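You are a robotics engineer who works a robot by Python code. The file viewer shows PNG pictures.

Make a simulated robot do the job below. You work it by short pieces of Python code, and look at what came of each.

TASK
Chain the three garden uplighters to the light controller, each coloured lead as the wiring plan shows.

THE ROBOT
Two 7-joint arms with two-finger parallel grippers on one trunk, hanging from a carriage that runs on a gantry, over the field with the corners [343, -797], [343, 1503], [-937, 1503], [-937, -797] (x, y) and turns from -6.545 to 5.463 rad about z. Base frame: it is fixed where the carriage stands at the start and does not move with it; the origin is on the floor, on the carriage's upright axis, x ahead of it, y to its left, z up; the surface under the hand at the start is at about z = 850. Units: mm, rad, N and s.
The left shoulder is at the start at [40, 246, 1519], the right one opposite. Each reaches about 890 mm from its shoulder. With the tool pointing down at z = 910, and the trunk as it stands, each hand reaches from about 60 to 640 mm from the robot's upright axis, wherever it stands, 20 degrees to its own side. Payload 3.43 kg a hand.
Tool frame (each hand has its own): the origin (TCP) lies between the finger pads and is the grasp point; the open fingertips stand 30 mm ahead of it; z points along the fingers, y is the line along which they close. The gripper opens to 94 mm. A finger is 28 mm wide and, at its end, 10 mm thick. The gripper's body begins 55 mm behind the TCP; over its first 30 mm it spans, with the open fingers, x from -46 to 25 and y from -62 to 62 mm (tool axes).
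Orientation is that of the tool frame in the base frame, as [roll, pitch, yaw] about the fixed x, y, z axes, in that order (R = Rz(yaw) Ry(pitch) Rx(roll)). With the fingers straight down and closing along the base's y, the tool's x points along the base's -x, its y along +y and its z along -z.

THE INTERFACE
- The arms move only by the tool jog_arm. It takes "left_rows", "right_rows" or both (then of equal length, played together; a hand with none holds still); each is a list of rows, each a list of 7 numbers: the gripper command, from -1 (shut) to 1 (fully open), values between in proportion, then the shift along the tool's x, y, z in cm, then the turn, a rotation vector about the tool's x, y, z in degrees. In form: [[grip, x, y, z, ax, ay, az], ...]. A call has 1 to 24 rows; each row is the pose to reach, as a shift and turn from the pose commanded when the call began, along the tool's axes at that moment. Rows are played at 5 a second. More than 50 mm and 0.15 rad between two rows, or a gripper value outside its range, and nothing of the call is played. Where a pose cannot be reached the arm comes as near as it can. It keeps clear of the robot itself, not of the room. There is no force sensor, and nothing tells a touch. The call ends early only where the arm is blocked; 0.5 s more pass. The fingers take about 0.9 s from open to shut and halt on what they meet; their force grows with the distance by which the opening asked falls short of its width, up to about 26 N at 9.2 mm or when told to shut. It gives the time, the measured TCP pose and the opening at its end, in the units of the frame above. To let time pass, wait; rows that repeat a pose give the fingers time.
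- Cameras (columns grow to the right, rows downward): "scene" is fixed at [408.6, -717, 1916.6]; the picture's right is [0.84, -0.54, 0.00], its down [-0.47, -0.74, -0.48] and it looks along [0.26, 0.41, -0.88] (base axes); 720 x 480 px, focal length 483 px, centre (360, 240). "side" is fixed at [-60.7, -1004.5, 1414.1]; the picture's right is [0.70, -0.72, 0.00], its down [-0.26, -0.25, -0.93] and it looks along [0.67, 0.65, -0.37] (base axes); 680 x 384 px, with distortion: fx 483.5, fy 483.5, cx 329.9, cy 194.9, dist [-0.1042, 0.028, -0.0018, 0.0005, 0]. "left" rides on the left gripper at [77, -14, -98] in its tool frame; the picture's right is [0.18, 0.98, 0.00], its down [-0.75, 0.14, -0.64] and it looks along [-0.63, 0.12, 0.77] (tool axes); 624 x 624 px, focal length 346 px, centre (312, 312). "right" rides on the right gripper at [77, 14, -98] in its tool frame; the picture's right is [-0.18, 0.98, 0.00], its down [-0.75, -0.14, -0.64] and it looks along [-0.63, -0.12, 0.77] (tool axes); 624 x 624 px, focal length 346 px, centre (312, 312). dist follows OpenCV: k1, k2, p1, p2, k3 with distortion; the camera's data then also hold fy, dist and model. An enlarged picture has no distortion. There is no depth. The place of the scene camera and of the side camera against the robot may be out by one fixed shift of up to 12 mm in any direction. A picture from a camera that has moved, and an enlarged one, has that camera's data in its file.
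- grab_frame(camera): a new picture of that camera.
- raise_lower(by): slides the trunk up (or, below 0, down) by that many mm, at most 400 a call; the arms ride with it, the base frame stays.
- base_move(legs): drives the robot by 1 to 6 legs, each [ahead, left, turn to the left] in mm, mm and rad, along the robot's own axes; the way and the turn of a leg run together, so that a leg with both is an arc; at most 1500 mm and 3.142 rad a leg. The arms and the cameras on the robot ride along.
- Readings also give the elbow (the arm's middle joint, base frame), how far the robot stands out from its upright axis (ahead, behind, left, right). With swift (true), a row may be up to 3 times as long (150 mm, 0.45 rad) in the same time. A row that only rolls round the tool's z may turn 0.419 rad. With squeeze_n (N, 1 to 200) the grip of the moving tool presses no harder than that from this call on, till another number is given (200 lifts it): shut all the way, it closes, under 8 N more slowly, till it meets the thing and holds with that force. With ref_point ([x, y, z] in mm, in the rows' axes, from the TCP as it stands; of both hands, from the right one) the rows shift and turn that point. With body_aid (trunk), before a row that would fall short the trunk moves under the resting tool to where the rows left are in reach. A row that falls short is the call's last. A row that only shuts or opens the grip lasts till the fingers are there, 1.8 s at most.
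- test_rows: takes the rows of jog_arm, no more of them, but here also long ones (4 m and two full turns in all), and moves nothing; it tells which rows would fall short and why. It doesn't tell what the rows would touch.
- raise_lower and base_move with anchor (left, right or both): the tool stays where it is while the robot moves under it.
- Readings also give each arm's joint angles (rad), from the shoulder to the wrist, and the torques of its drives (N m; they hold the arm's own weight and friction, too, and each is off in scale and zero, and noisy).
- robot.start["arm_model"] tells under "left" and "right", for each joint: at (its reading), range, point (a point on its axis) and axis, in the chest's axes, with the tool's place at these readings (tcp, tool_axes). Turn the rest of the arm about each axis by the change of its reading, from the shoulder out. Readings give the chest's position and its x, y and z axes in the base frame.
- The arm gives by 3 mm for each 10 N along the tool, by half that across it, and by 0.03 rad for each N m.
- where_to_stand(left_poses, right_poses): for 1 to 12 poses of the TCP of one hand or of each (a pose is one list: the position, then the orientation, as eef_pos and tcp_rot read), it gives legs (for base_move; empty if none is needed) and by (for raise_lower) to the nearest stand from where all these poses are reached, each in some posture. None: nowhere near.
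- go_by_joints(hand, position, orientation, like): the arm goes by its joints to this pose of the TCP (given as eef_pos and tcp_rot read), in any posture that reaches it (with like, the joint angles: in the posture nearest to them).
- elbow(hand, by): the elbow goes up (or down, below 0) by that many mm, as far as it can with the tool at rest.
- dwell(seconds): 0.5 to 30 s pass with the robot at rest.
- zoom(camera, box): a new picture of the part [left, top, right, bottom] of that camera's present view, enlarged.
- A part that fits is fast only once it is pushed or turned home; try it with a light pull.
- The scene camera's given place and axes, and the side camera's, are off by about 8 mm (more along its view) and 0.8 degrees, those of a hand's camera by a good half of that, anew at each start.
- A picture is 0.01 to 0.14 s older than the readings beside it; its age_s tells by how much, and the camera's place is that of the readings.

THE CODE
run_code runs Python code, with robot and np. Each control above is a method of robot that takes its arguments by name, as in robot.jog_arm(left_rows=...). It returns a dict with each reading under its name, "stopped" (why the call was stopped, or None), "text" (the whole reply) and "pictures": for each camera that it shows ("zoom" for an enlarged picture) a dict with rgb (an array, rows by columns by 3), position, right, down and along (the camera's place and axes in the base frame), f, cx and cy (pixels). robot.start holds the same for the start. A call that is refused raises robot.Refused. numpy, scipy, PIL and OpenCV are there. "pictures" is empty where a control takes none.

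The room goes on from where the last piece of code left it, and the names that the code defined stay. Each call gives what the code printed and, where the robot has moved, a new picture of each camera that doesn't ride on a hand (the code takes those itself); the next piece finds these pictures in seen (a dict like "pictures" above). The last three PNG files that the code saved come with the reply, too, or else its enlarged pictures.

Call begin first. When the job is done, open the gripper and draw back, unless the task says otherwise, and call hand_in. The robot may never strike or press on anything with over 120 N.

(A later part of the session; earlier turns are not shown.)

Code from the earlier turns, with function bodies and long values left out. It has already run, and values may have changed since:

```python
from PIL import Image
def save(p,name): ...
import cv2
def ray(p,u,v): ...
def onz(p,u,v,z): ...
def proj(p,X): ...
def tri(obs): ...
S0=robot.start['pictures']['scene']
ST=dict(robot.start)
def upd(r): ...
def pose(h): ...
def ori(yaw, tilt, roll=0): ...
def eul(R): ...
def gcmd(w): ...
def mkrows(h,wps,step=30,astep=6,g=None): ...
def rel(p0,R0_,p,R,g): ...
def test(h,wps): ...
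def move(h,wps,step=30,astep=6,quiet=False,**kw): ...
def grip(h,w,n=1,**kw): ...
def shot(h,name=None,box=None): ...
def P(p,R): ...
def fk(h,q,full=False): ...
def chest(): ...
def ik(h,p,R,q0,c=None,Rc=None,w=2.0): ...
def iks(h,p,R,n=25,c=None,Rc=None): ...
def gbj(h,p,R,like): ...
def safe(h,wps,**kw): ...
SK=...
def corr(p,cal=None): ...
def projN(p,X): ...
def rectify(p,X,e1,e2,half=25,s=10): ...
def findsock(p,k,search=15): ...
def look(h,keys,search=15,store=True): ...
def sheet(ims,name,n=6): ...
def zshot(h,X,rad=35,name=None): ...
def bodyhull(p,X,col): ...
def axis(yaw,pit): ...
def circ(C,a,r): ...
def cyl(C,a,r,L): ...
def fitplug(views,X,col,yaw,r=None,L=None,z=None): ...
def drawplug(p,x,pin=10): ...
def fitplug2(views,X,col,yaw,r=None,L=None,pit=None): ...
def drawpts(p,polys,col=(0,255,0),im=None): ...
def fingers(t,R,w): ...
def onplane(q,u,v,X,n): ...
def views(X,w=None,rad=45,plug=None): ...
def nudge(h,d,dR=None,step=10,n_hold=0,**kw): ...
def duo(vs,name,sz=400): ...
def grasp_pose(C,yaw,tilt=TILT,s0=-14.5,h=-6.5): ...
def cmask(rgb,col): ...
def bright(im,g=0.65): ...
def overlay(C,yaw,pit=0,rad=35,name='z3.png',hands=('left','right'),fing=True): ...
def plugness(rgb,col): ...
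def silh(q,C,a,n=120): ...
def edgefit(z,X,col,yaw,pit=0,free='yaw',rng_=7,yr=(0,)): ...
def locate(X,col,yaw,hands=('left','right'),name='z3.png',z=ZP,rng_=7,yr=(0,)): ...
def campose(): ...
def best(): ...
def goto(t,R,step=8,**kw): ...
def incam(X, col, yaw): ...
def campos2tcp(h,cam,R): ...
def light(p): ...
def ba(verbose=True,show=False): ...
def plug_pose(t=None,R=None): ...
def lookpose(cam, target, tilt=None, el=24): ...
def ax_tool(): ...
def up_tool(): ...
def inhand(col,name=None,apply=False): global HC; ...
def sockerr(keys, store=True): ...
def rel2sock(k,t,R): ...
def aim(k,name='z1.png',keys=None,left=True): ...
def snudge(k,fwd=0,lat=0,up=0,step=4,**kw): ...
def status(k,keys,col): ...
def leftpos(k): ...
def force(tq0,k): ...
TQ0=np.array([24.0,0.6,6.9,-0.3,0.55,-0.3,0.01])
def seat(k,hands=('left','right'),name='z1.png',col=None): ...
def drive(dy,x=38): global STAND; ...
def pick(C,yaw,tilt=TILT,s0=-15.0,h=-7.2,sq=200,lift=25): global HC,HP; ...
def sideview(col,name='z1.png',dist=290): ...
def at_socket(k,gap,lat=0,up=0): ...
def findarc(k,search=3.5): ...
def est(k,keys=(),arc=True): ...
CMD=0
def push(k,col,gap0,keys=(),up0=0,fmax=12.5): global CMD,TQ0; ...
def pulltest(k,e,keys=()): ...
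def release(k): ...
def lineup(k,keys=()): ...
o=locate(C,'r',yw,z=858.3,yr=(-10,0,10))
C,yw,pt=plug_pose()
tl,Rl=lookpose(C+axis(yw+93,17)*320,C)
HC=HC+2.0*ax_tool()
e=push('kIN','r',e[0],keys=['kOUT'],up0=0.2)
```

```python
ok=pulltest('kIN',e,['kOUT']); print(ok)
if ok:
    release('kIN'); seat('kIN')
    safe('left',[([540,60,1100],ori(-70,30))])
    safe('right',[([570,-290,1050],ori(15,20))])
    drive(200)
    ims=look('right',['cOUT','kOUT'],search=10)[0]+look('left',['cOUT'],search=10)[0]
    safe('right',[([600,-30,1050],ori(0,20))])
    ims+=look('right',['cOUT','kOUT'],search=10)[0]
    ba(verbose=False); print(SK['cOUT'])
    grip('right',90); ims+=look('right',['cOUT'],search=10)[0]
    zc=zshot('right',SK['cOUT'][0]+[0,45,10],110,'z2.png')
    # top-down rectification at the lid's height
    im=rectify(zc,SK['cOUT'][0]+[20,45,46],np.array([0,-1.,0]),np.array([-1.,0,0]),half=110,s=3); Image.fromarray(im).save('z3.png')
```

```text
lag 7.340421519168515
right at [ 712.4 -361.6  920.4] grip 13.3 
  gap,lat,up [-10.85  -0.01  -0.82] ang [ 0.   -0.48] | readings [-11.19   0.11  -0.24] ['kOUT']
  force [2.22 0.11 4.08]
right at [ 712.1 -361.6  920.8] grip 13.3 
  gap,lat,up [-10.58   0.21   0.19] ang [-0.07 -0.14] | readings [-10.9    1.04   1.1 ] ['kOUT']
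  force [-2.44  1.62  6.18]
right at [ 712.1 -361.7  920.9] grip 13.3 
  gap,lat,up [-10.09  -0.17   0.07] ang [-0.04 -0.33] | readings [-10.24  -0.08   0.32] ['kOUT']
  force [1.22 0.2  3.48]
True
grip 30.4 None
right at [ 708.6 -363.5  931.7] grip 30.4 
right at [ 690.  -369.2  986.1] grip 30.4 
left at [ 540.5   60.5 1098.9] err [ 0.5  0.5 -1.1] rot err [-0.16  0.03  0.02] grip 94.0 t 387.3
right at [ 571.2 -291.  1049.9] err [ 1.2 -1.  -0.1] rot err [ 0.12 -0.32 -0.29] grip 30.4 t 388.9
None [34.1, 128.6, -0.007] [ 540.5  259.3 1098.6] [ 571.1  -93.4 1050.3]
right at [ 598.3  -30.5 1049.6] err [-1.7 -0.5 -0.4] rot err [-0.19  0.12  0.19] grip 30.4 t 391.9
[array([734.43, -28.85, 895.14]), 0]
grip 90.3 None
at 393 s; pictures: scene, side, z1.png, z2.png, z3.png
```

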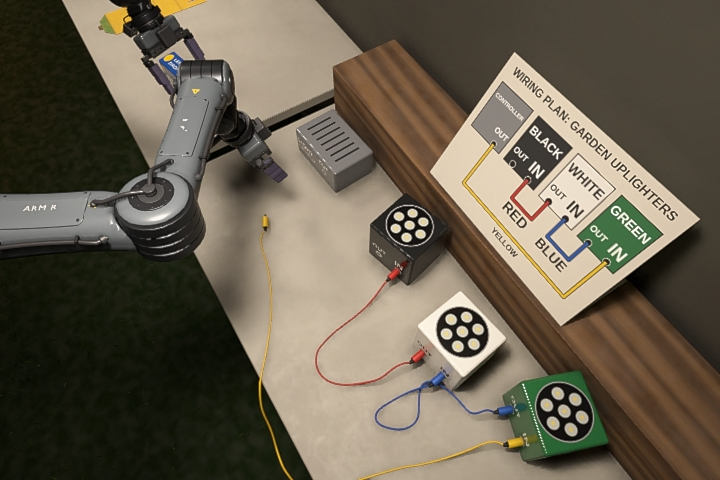

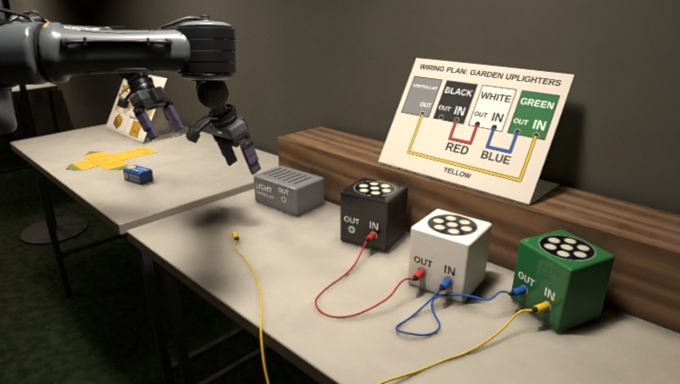

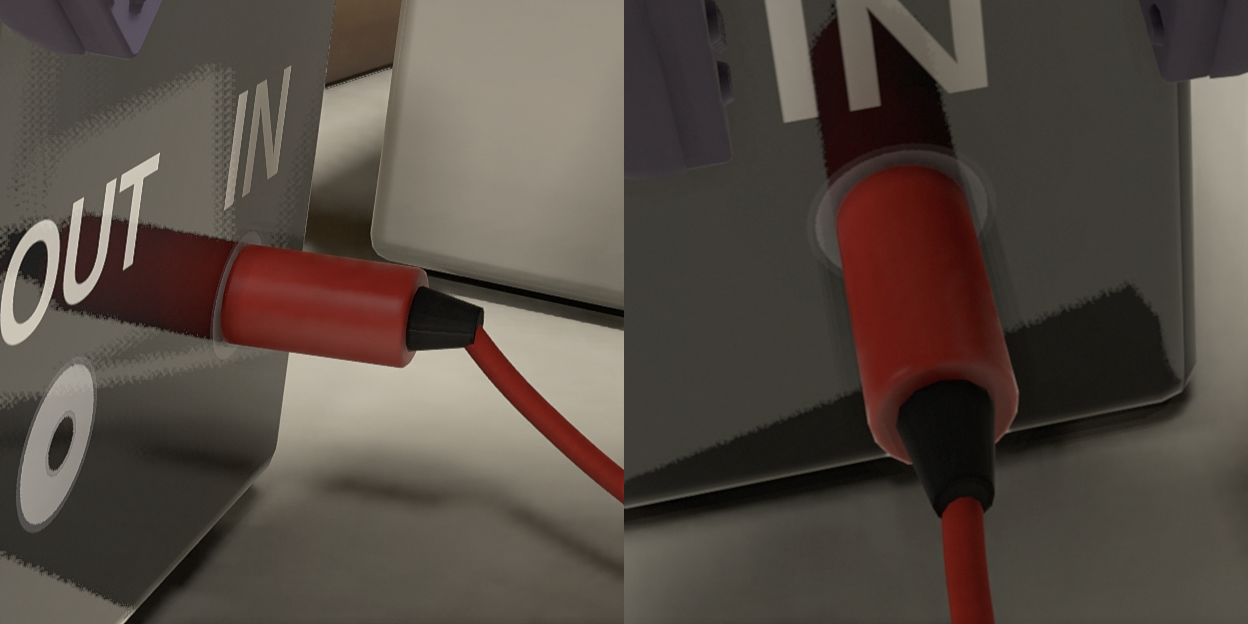

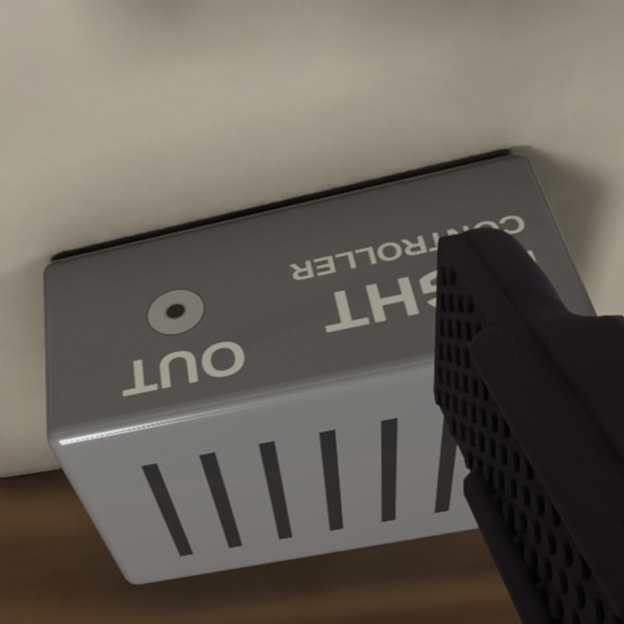

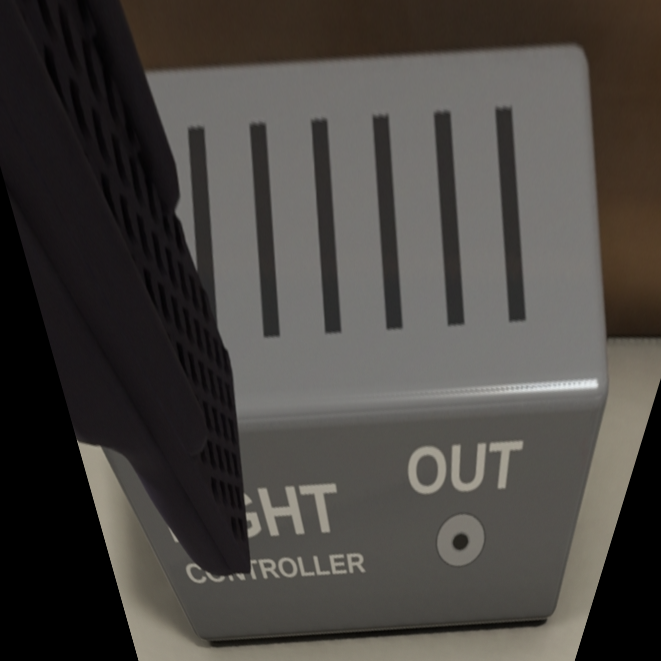

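```python
SK['cOUT'][1]=3.5
grip('right',30)
C=np.array([549.,-58,858.3]); t,R=grasp_pose(C,66)
tl,Rl=lookpose(C+axis(110,33)*330,C); print(tl)
safe('right',[([540,-110,1000],ori(55,20)),(t+[0,0,30],R)]); print(ST['right_joint angles'])
safe('left',[(tl,Rl)])
o=locate(C,'y',66,z=858.3,rng_=9,yr=(-10,0,10))
```

```text
grip 29.7 None
[498.39  91.76 997.78]
right at [543.  -70.9 913.2] err [-0.81 -1.25 -0.76] rot err [ 0.04  0.08 -0.16] grip 29.7 t 397.6
[1.358, 0.808, -1.883, 1.641, -0.754, -0.04, 1.192]
left at [497.1  90.9 996.6] err [-1.29 -0.86 -1.18] rot err [ 0.17 -0.18 -0.06] grip 94.0 t 399.4
left plug [547.24 -57.64 858.3 ] yaw 63.4 score 0.37
right plug [545.58 -59.84 858.3 ] yaw 63.0 score 0.27
tri [546.92 -58.65 857.27] [0.76 0.76]
at 399 s; pictures: scene, side, z3.png
```

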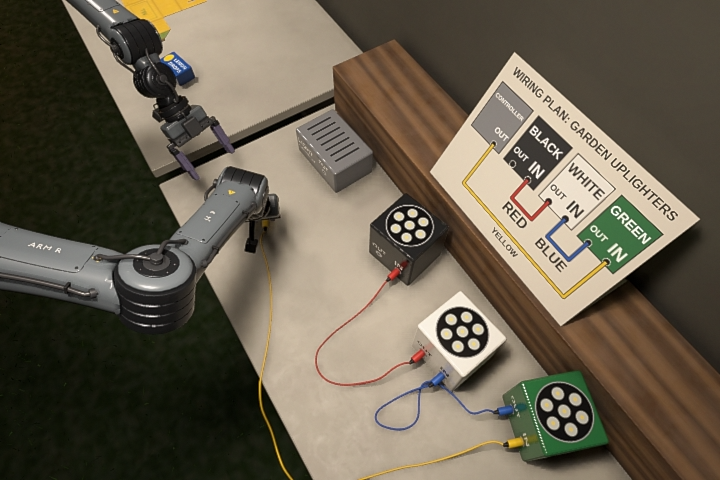

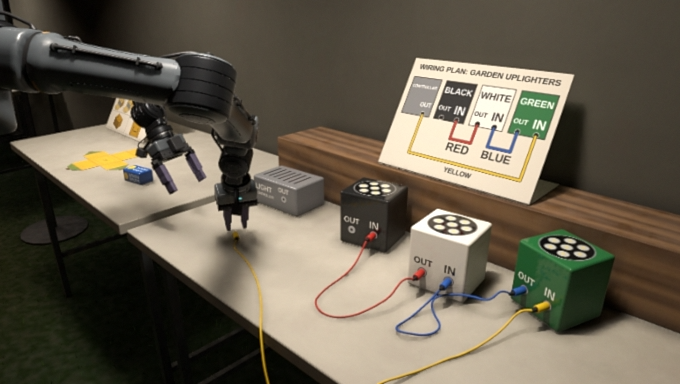

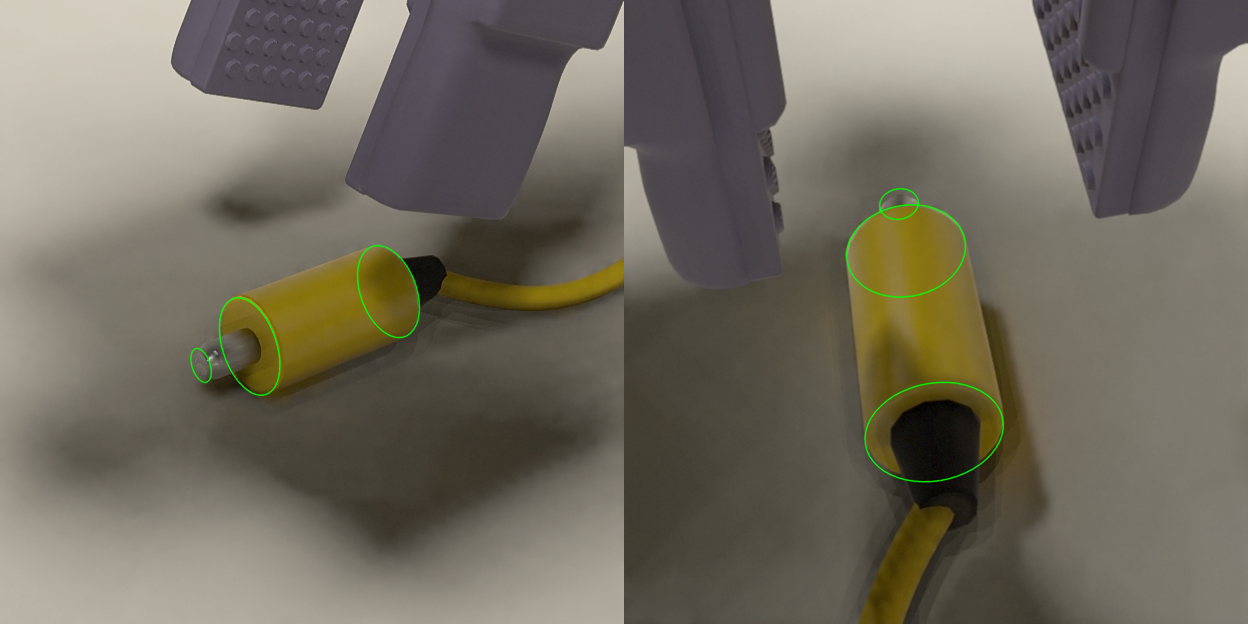

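```python
pick(o['tri'],63.2,h=-7.2,s0=-15.3)
safe('left',[([560,190,1040],ori(-80,45))])
safe('right',[([570,-50,935],ori(45,22)),([635,-36,935],ori(3.5,22))],step=10,astep=4); print(ST['right_joint angles'])
C,yw,pt=plug_pose()
tl,Rl=lookpose(C+axis(yw+92,17)*320,C); print(tl)
safe('left',[(tl,Rl)])
inhand('y'); overlay(C,yw,pt,rad=40,name='z3.png')
shot('left','z1.png');
```

```text
right at [539.3 -70.4 894.6] grip 29.7 
right at [540.4 -71.6 886.4] grip 29.7 
right at [540.2 -71.  884.6] grip 29.7 
err [-0.44 -0.25  1.22]
grip 13.5 None
right at [540.  -71.  908.8] grip 13.5 
left at [ 561.8  190.8 1041. ] err [1.8 0.8 1. ] rot err [-0.09  0.01  0.01] grip 94.0 t 406.1
right at [636.4 -35.9 934.9] err [ 1.4  0.1 -0.1] rot err [0.24 0.07 0.18] grip 13.5 t 409.7
[1.299, 0.536, -1.684, 1.412, -0.984, -0.449, 2.271]
[635.11 145.43 996.72]
left at [634.1 144.1 996.2] err [-1.01 -1.33 -0.52] rot err [ 0.01  0.32 -0.05] grip 94.0 t 411.0
in-hand shift (tool) [-0.03  0.46  0.04] score 0.24
at 411 s; pictures: scene, side, z3.png, z1.png
```

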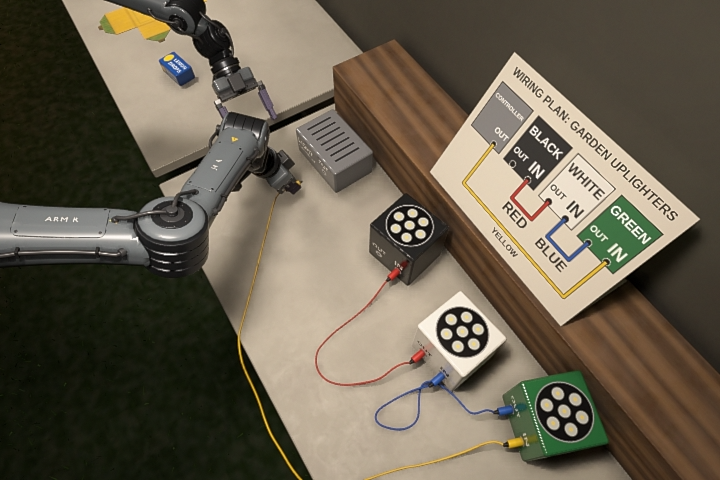

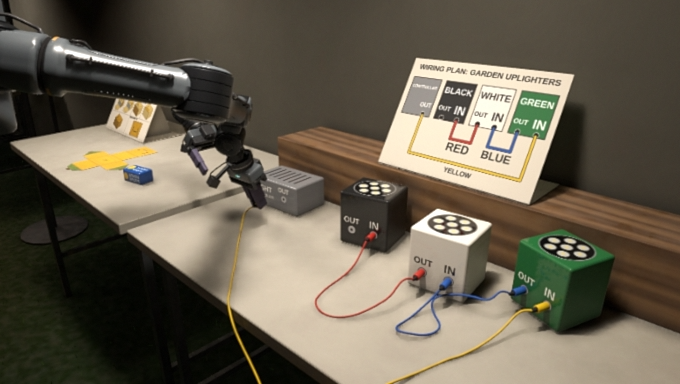

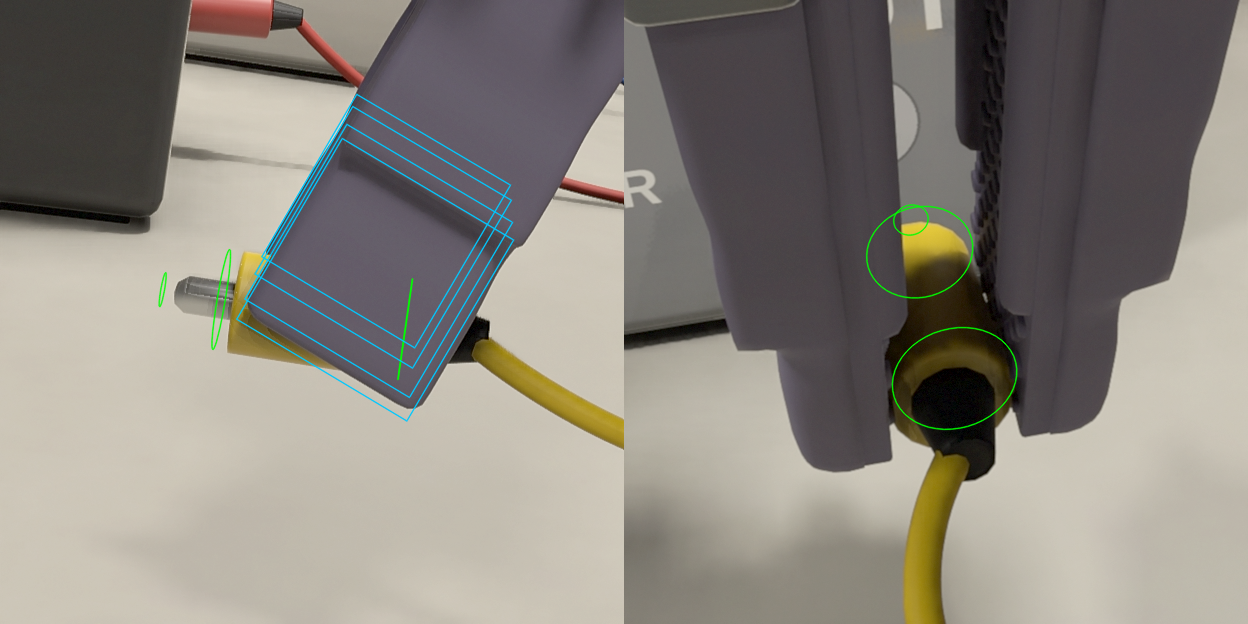

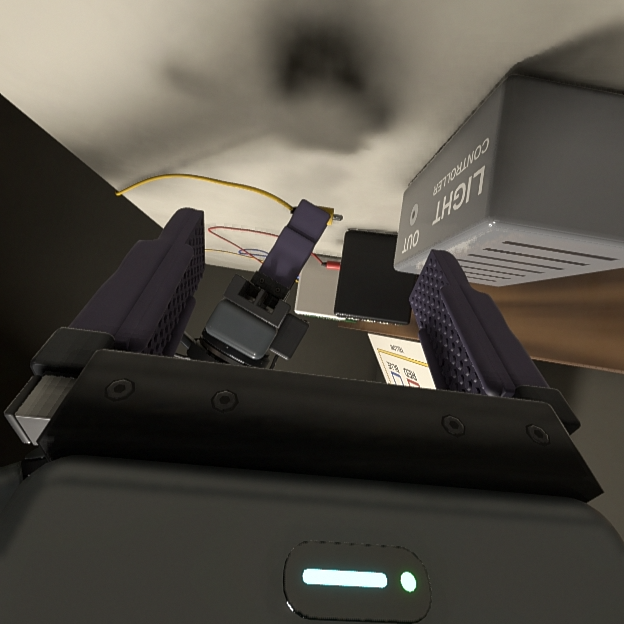

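```python
HC=HC-0.7*ax_tool(); inhand('y','z3.png',apply=True); print(HC)
e=lineup('cOUT')
```

```text
in-hand shift (tool) [-0.39  0.56 -0.24] score 0.24
[-2.63  0.56 28.55]
right at [679.9 -31.5 920.6] err [ 0.62 -1.22 -0.03] rot err [ 0.04 -0.11 -0.07] grip 13.5 t 412.7
[1.283, 0.421, -1.682, 1.166, -0.932, -0.382, 2.157]
  gap,lat,up [19.44  1.81 -0.19] ang [-0.05  0.18] | readings [19.3   1.75  0.08] ['cOUT']
right at [685.5 -32.5 919.7] grip 13.5 
  gap,lat,up [12.85 -0.21 -0.61] ang [-0.1   0.17] | readings [12.64 -0.55 -0.18] ['cOUT']
right at [688.9 -33.  921.9] grip 13.5 
  gap,lat,up [ 9.29 -0.49  0.59] ang [-0.07  0.26] | readings [ 8.79 -0.2   1.43] ['cOUT']
right at [691.8 -32.1 920.3] grip 13.5 
  gap,lat,up [ 6.8   0.36 -0.29] ang [-0.09  0.16] | readings [ 6.79  0.28 -0.24] ['cOUT']
at 415 s; pictures: scene, side, z3.png, z2.png, z1.png
```

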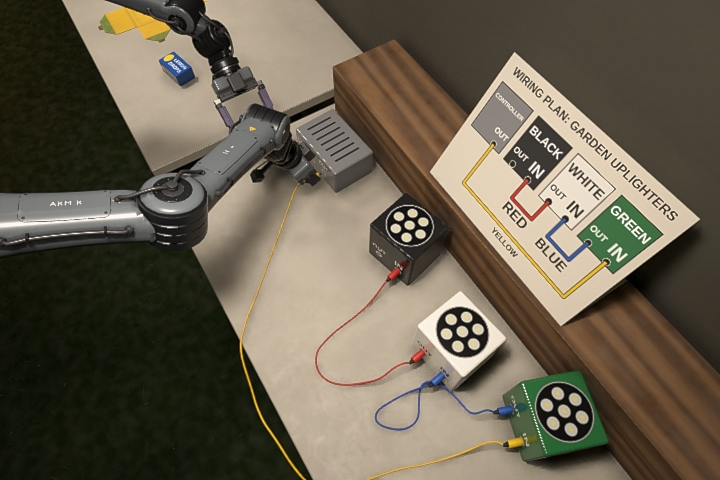

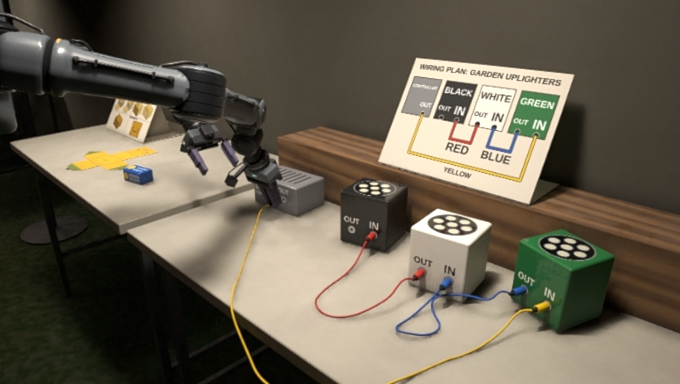

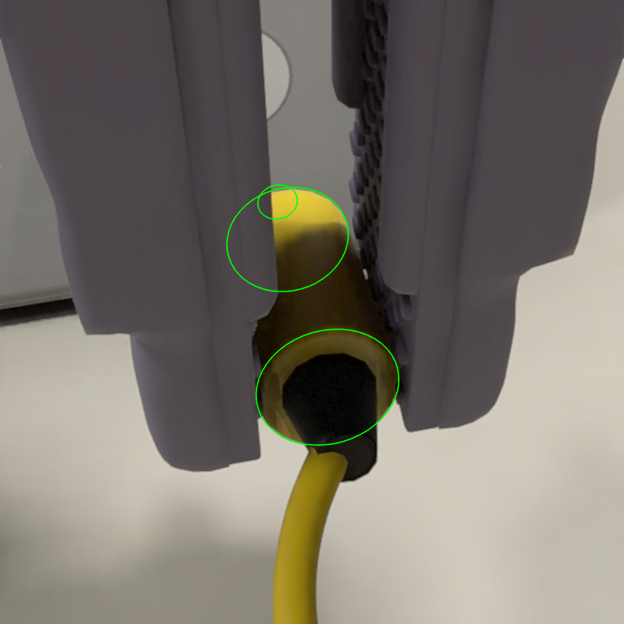

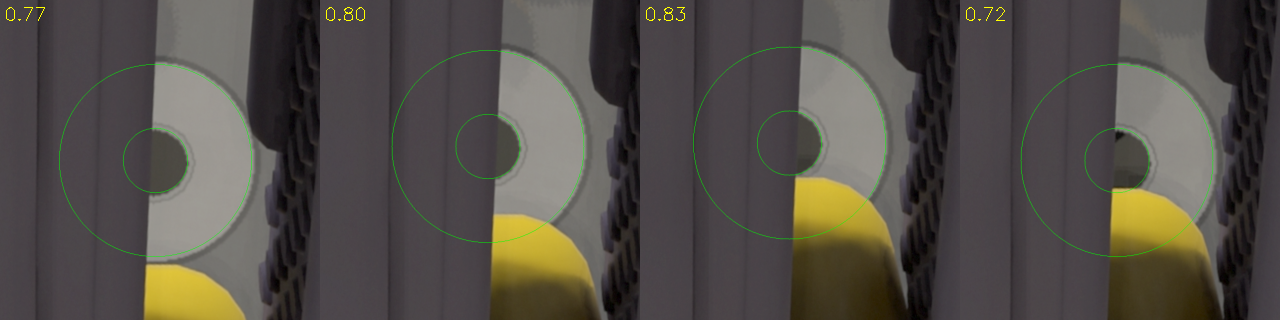

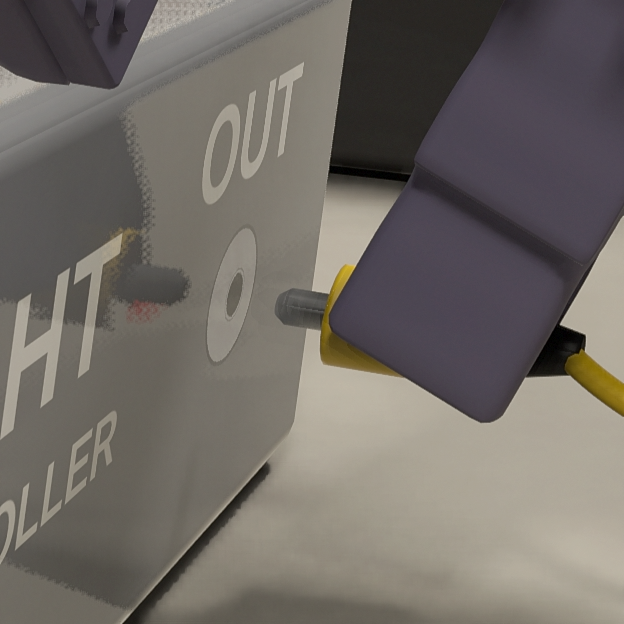

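```python
def push(k,col,gap0,keys=(),up0=0,fmax=12.5):
    global TQ0,CMD
    snudge(k,gap0-2.5,0,up0,n_hold=1); TQ0=np.array(ST['right_joint torques']); CMD=2.5
    for i in range(14):
        d=2.0 if i<5 else 1.5
        snudge(k,d,0,0.1 if i>2 else 0,n_hold=1); CMD-=d
        e=est(k,keys,arc=False); F=force(TQ0,k); print('  cmd',CMD,'force',F)
        if F[0]>fmax or (F[0]>8 and e[0]>-1.8) or e[0]<-12.5: break
    inhand(col); return e
e=push('cOUT','y',e[0],up0=0.25)
aim('cOUT',keys=['kOUT']);
```

```text
right at [695.9 -30.7 920.9] grip 13.5 
right at [698.7 -32.  921.3] grip 13.5 
  gap,lat,up [-0.05 -0.07  0.44] ang [-0.04  0.15] | readings [-0.04 -0.1   0.43] []
  cmd 0.5 force [-0.85  0.09  1.36]
right at [700.2 -30.9 920. ] grip 13.5 
  gap,lat,up [-1.31  0.08 -0.14] ang [-0.13  0.09] | readings [-1.3   0.1  -0.15] []
  cmd -1.5 force [0.76 0.38 0.04]
right at [701.9 -31.4 920.6] grip 13.5 
  gap,lat,up [-2.9   0.52 -0.52] ang [-0.11  0.1 ] | readings [-2.93  0.55 -0.48] []
  cmd -3.5 force [1.14 0.12 1.  ]
right at [702.2 -31.7 920.8] grip 13.5 
  gap,lat,up [-3.76 -0.49  0.18] ang [-0.06  0.07] | readings [-3.74 -0.5   0.16] []
  cmd -5.5 force [ 3.34  0.1  -0.97]
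right at [704.4 -30.8 920.3] grip 13.5 
  gap,lat,up [-5.84 -0.05 -0.11] ang [-0.01 -0.08] | readings [-5.86 -0.08 -0.08] []
  cmd -7.5 force [ 5.15 -0.07 -1.47]
right at [705.  -30.7 921.6] grip 13.5 
  gap,lat,up [-6.54 -0.07  0.24] ang [-0.12 -0.18] | readings [-6.58 -0.04  0.3 ] []
  cmd -9.0 force [ 7.56 -0.29 -2.7 ]
right at [705.4 -30.7 921.6] grip 13.5 
  gap,lat,up [-6.88 -0.05  0.24] ang [-0.11 -0.24] | readings [-6.94 -0.02  0.32] []
  cmd -10.5 force [ 8.19  0.07 -2.79]
right at [707.9 -30.5 920.7] grip 13.5 
  gap,lat,up [-9.04  0.36  0.19] ang [-0.17 -0.21] | readings [-9.04  0.36  0.18] []
  cmd -12.0 force [ 7.32  0.39 -2.94]
right at [707.5 -29.8 921.4] grip 13.5 
  gap,lat,up [-9.47  0.28  0.33] ang [-0.13 -0.38] | readings [-9.51  0.36  0.38] []
  cmd -13.5 force [ 6.85  0.39 -0.61]
right at [708.1 -30.8 920.9] grip 13.5 
  gap,lat,up [-10.06   0.44   0.04] ang [ 0.01 -0.4 ] | readings [-10.1    0.45   0.1 ] []
  cmd -15.0 force [ 7.51  0.86 -0.69]
right at [708.1 -30.8 920.9] grip 13.5 
  gap,lat,up [-9.94  0.16  0.32] ang [-0.04 -0.51] | readings [-9.92  0.19  0.31] []
  cmd -16.5 force [10.2   0.9  -1.32]
right at [708.2 -30.8 921. ] grip 13.5 
  gap,lat,up [-10.07  -0.14  -0.31] ang [-0.14 -0.77] | readings [-10.1   -0.04  -0.26] []
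  cmd -18.0 force [14.9  -0.07 -3.79]
in-hand shift (tool) [ 0.08 -0.02  0.06] score 0.27
seen [] gap,lat,up [-10.07  -0.14  -0.31] yaw,pitch [-0.14 -0.77]
at 421 s; pictures: scene, side, z1.png
```

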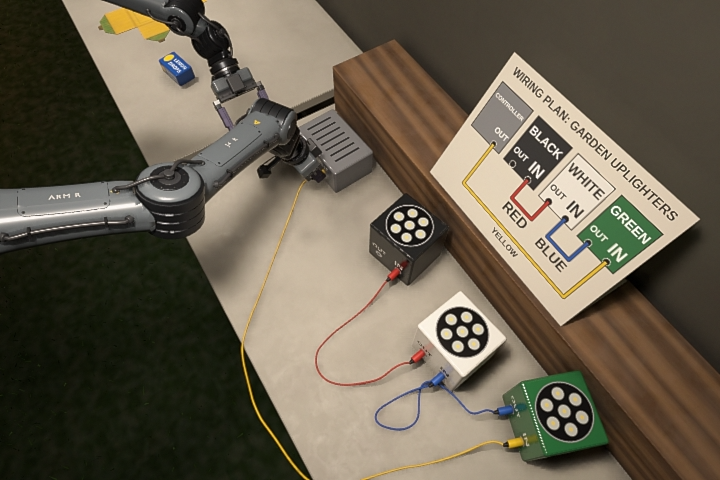

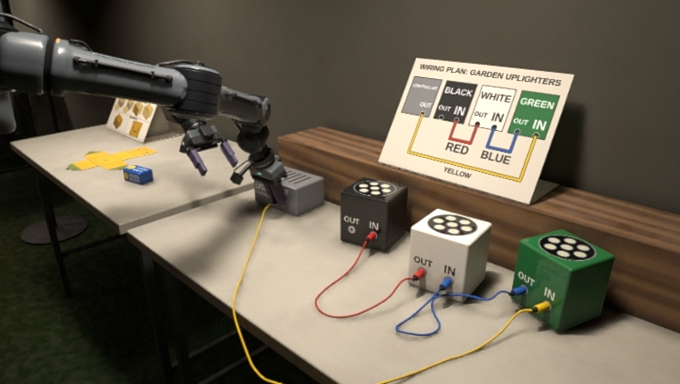

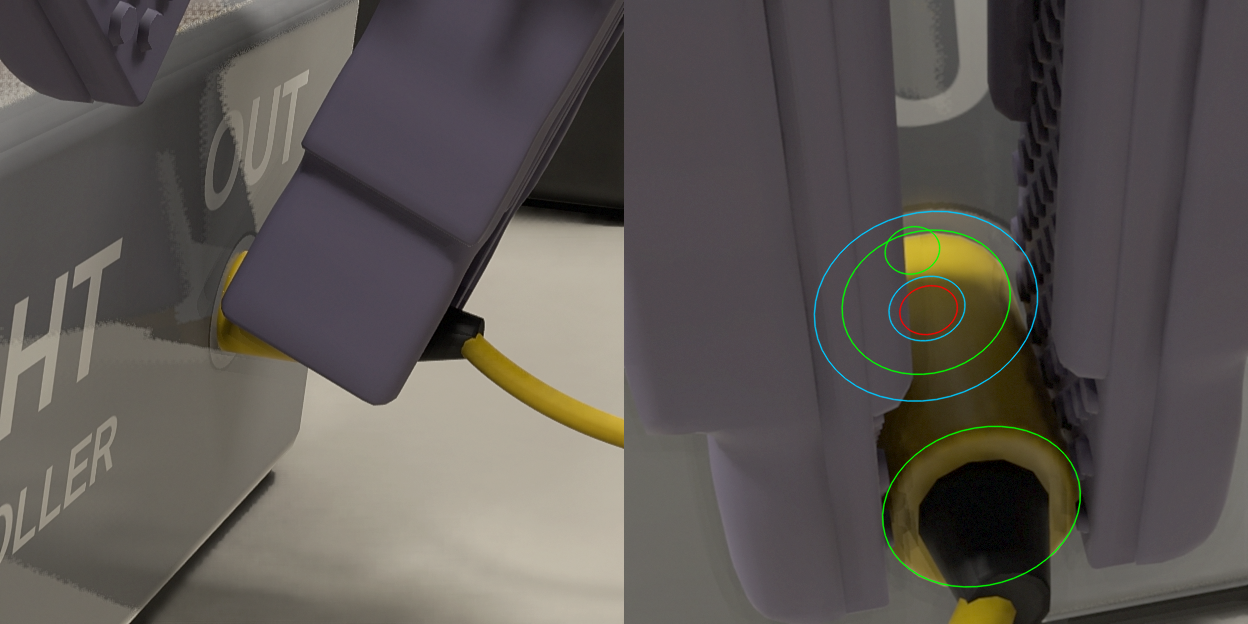

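```python
ok=pulltest('cOUT',e); print(ok)
if ok:
    release('cOUT'); seat('cOUT')
    safe('left',[([540,220,1110],ori(-75,30))])
    safe('right',[([560,-80,1070],ori(5,15)),([450,-170,1100],ori(-10,0))])
    shot('left','z2.png')
    r=robot.zoom(camera='side',box=[180,170,600,384]); save(r['pictures']['zoom'],'z3.png')
```

```text
lag 7.930808804317284
right at [707.9 -30.6 920.7] grip 13.5 
  gap,lat,up [-9.89  0.59  0.9 ] ang [-0.38  0.09] | readings [-9.9   0.56  0.91] []
  force [1.14 1.2  0.21]
right at [707.7 -30.6 920.5] grip 13.5 
  gap,lat,up [-9.83 -0.28  0.11] ang [-0.46  0.28] | readings [-9.87 -0.3   0.17] []
  force [-4.29  0.52  2.51]
right at [707.8 -30.7 920.6] grip 13.5 
  gap,lat,up [-10.41  -0.41  -0.08] ang [-0.39  0.17] | readings [-10.4   -0.42  -0.1 ] []
  force [-1.67  0.15  0.81]
True
grip 29.7 None
right at [703.6 -30.2 930.4] grip 29.7 
right at [684.7 -31.6 986.5] grip 29.7 
left at [ 539.6  221.1 1111.1] err [-0.4  1.1  1.1] rot err [ 0.09 -0.21  0.15] grip 94.0 t 427.7
right at [ 449.9 -170.2 1099.5] err [-0.1 -0.2 -0.5] rot err [ 0.2  -0.04  0.05] grip 29.7 t 430.4
at 430 s; pictures: scene, side, z1.png, z2.png, z3.png
```

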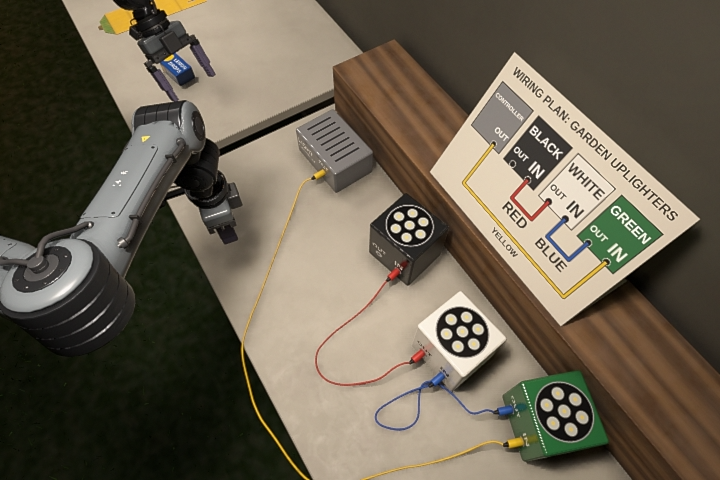

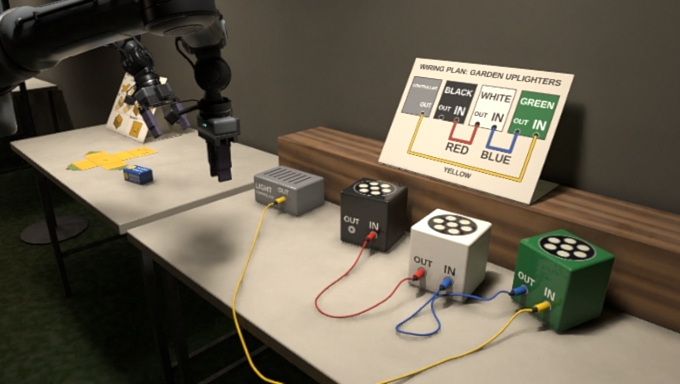

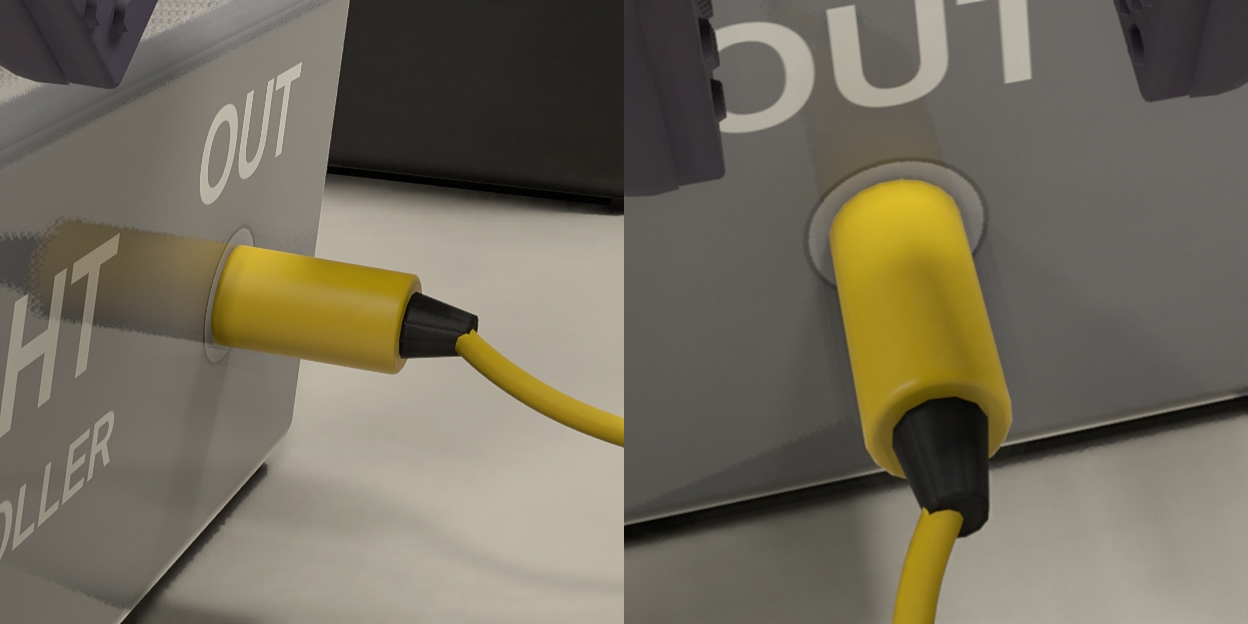

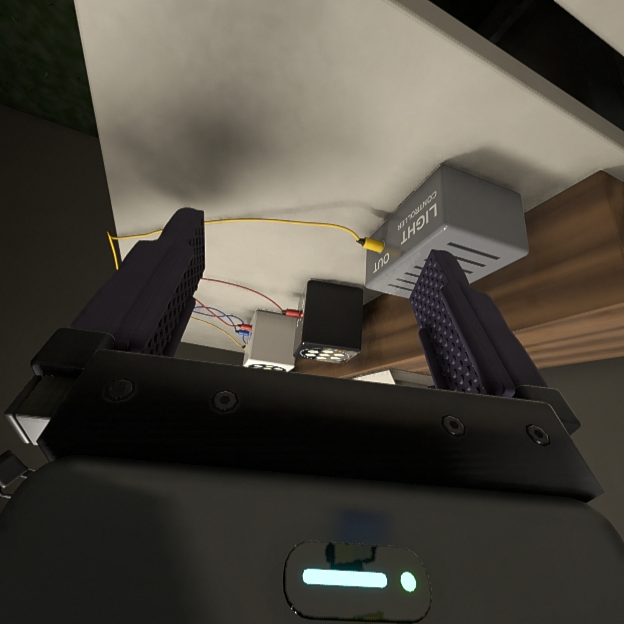

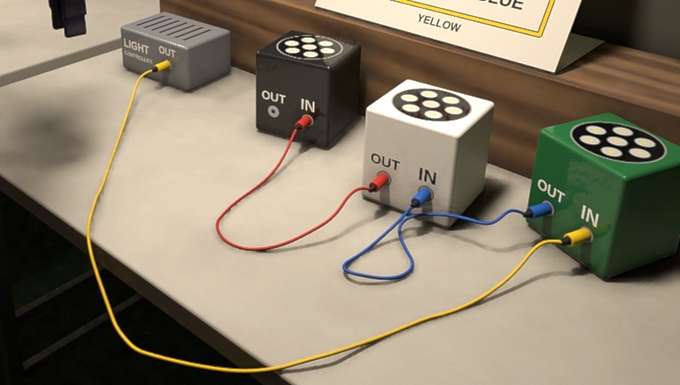

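```python
grip('right',94)
safe('right',[([600,-130,1090],ori(5,8))])
upd(robot.dwell(seconds=5))
ims=[]
def close(k):
    X,yaw=SK[k]; z=zshot('right',X-axis(yaw,0)*12,32); im=cv2.resize(bright(z['rgb'],.8)[::-1,::-1],(400,400),interpolation=cv2.INTER_AREA); cv2.putText(im,k,(6,24),0,.8,(255,0,255),2); ims.append(im)
safe('right',[([690,-50,1070],ori(5,8))]); close('cOUT')
safe('right',[([660,-120,1080],ori(8,8))])
drive(-250); safe('right',[([690,-375,1075],ori(13,8))]); close('kIN')
safe('right',[([645,-580,1075],ori(7,8))]); close('wOUT'); close('wIN')
drive(-270); safe('right',[([695,-755,1075],ori(-12,8))]); close('gOUT'); close('gIN')
sheet(ims,'z1.png',3)
```

```text
grip 93.5 None
right at [ 601.4 -130.1 1091.2] err [ 1.4 -0.1  1.2] rot err [-0.2  -0.04 -0.12] grip 93.5 t 433.4
right at [ 689.6  -49.8 1069.8] err [-0.4  0.2 -0.2] rot err [-0.28  0.24  0.33] grip 93.5 t 439.8
right at [ 660.4 -119.3 1078.6] err [ 0.4  0.7 -1.4] rot err [ 0.35 -0.21 -0.47] grip 93.5 t 440.9
None [37.5, -118.2, 0.001] [ 541.7  -25.9 1110. ] [ 665.2 -367.6 1080.3]
right at [ 690.3 -374.6 1072.7] err [ 0.3  0.4 -2.3] rot err [-0.01  0.21 -0.01] grip 93.5 t 444.3
right at [ 645.  -577.5 1075.1] err [0.  2.5 0.1] rot err [ 0.21 -0.05  0.17] grip 93.5 t 446.3
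None [43.7, -387.1, 0.001] [ 542.9 -295.1 1111. ] [ 645.  -847.8 1075. ]
right at [ 695.4 -755.6 1074.2] err [ 0.4 -0.6 -0.8] rot err [0.1  0.02 0.06] grip 93.5 t 449.9
at 450 s; pictures: scene, side, z1.png
```

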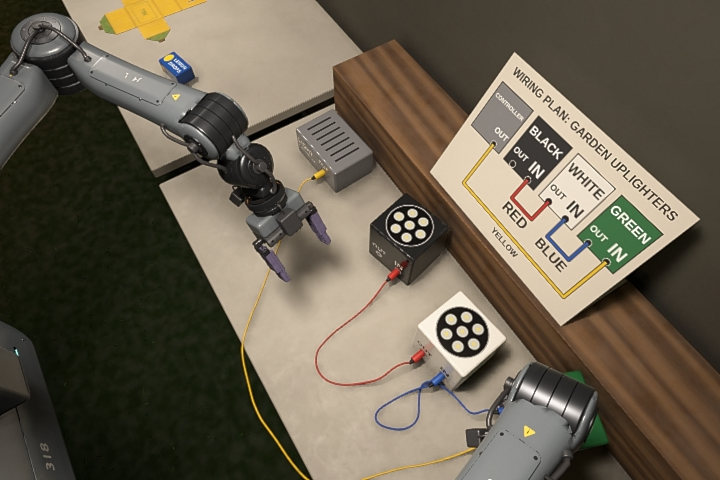

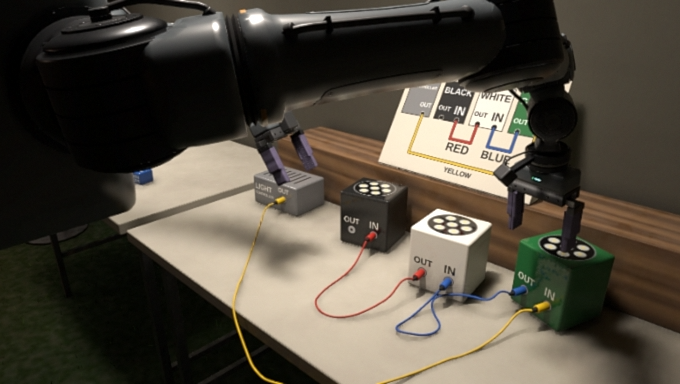

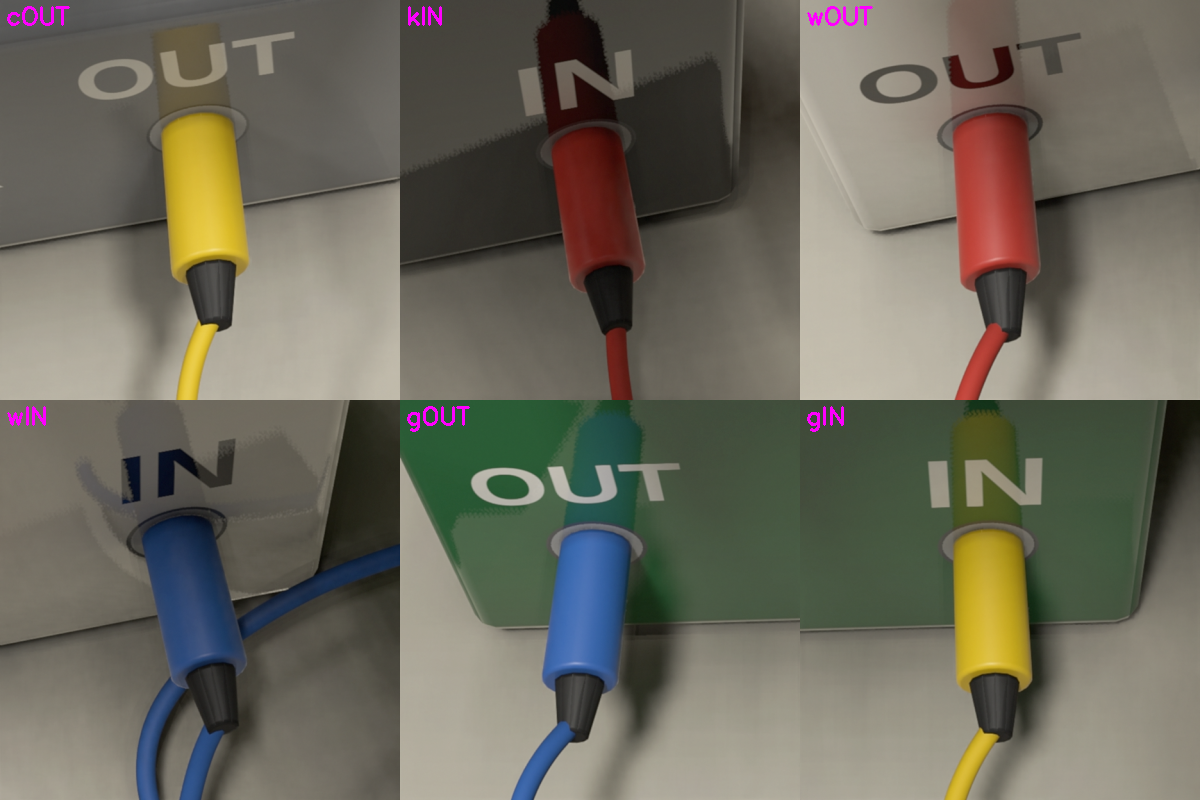

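```python
safe('right',[([500,-720,1120],ori(5,5))])
upd(robot.raise_lower(by=120))
drive(390,x=-100)
upd(robot.dwell(seconds=2))
p=shot('scene')
Image.fromarray(np.hstack([S0['rgb'][:,200:],p['rgb'][:,200:]])).save('z1.png')
print(ST['left_grip_width'],ST['right_grip_width'])
```

```text
right at [ 500.2 -719.8 1122.7] err [0.2 0.2 2.7] rot err [-0.12 -0.4  -0.4 ] grip 93.5 t 451.7
None [-108.2, -1.7, 0.012] [ 395.1   99.5 1230.7] [ 356.5 -325.5 1242.3]
94.0 93.5
at 459 s; pictures: scene, side, z1.png
```

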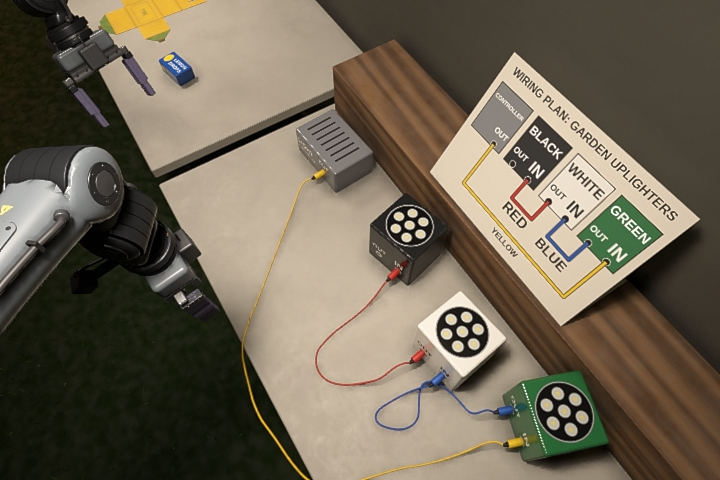

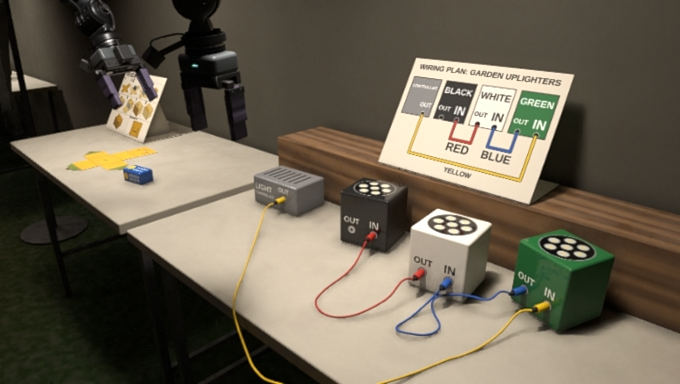

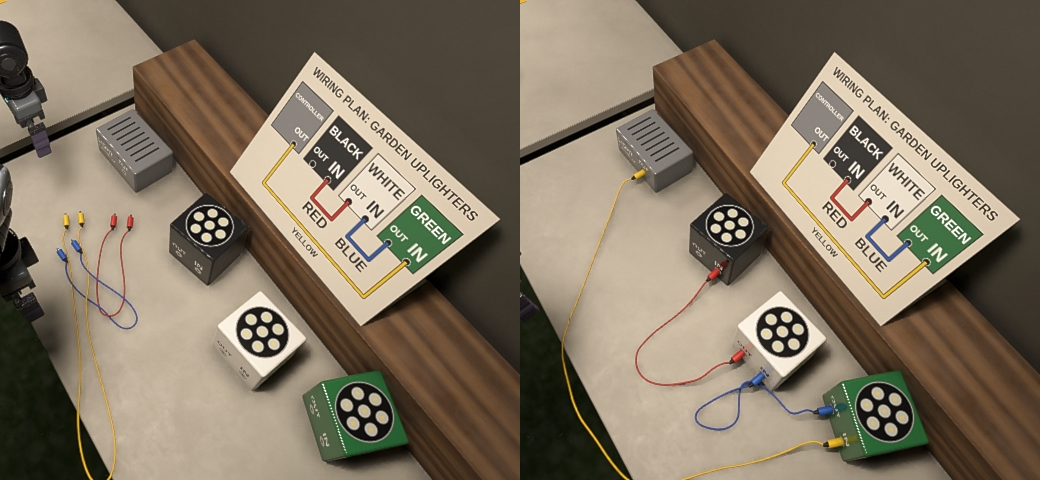

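Request:
hand_in()

```text
Handed in.
```

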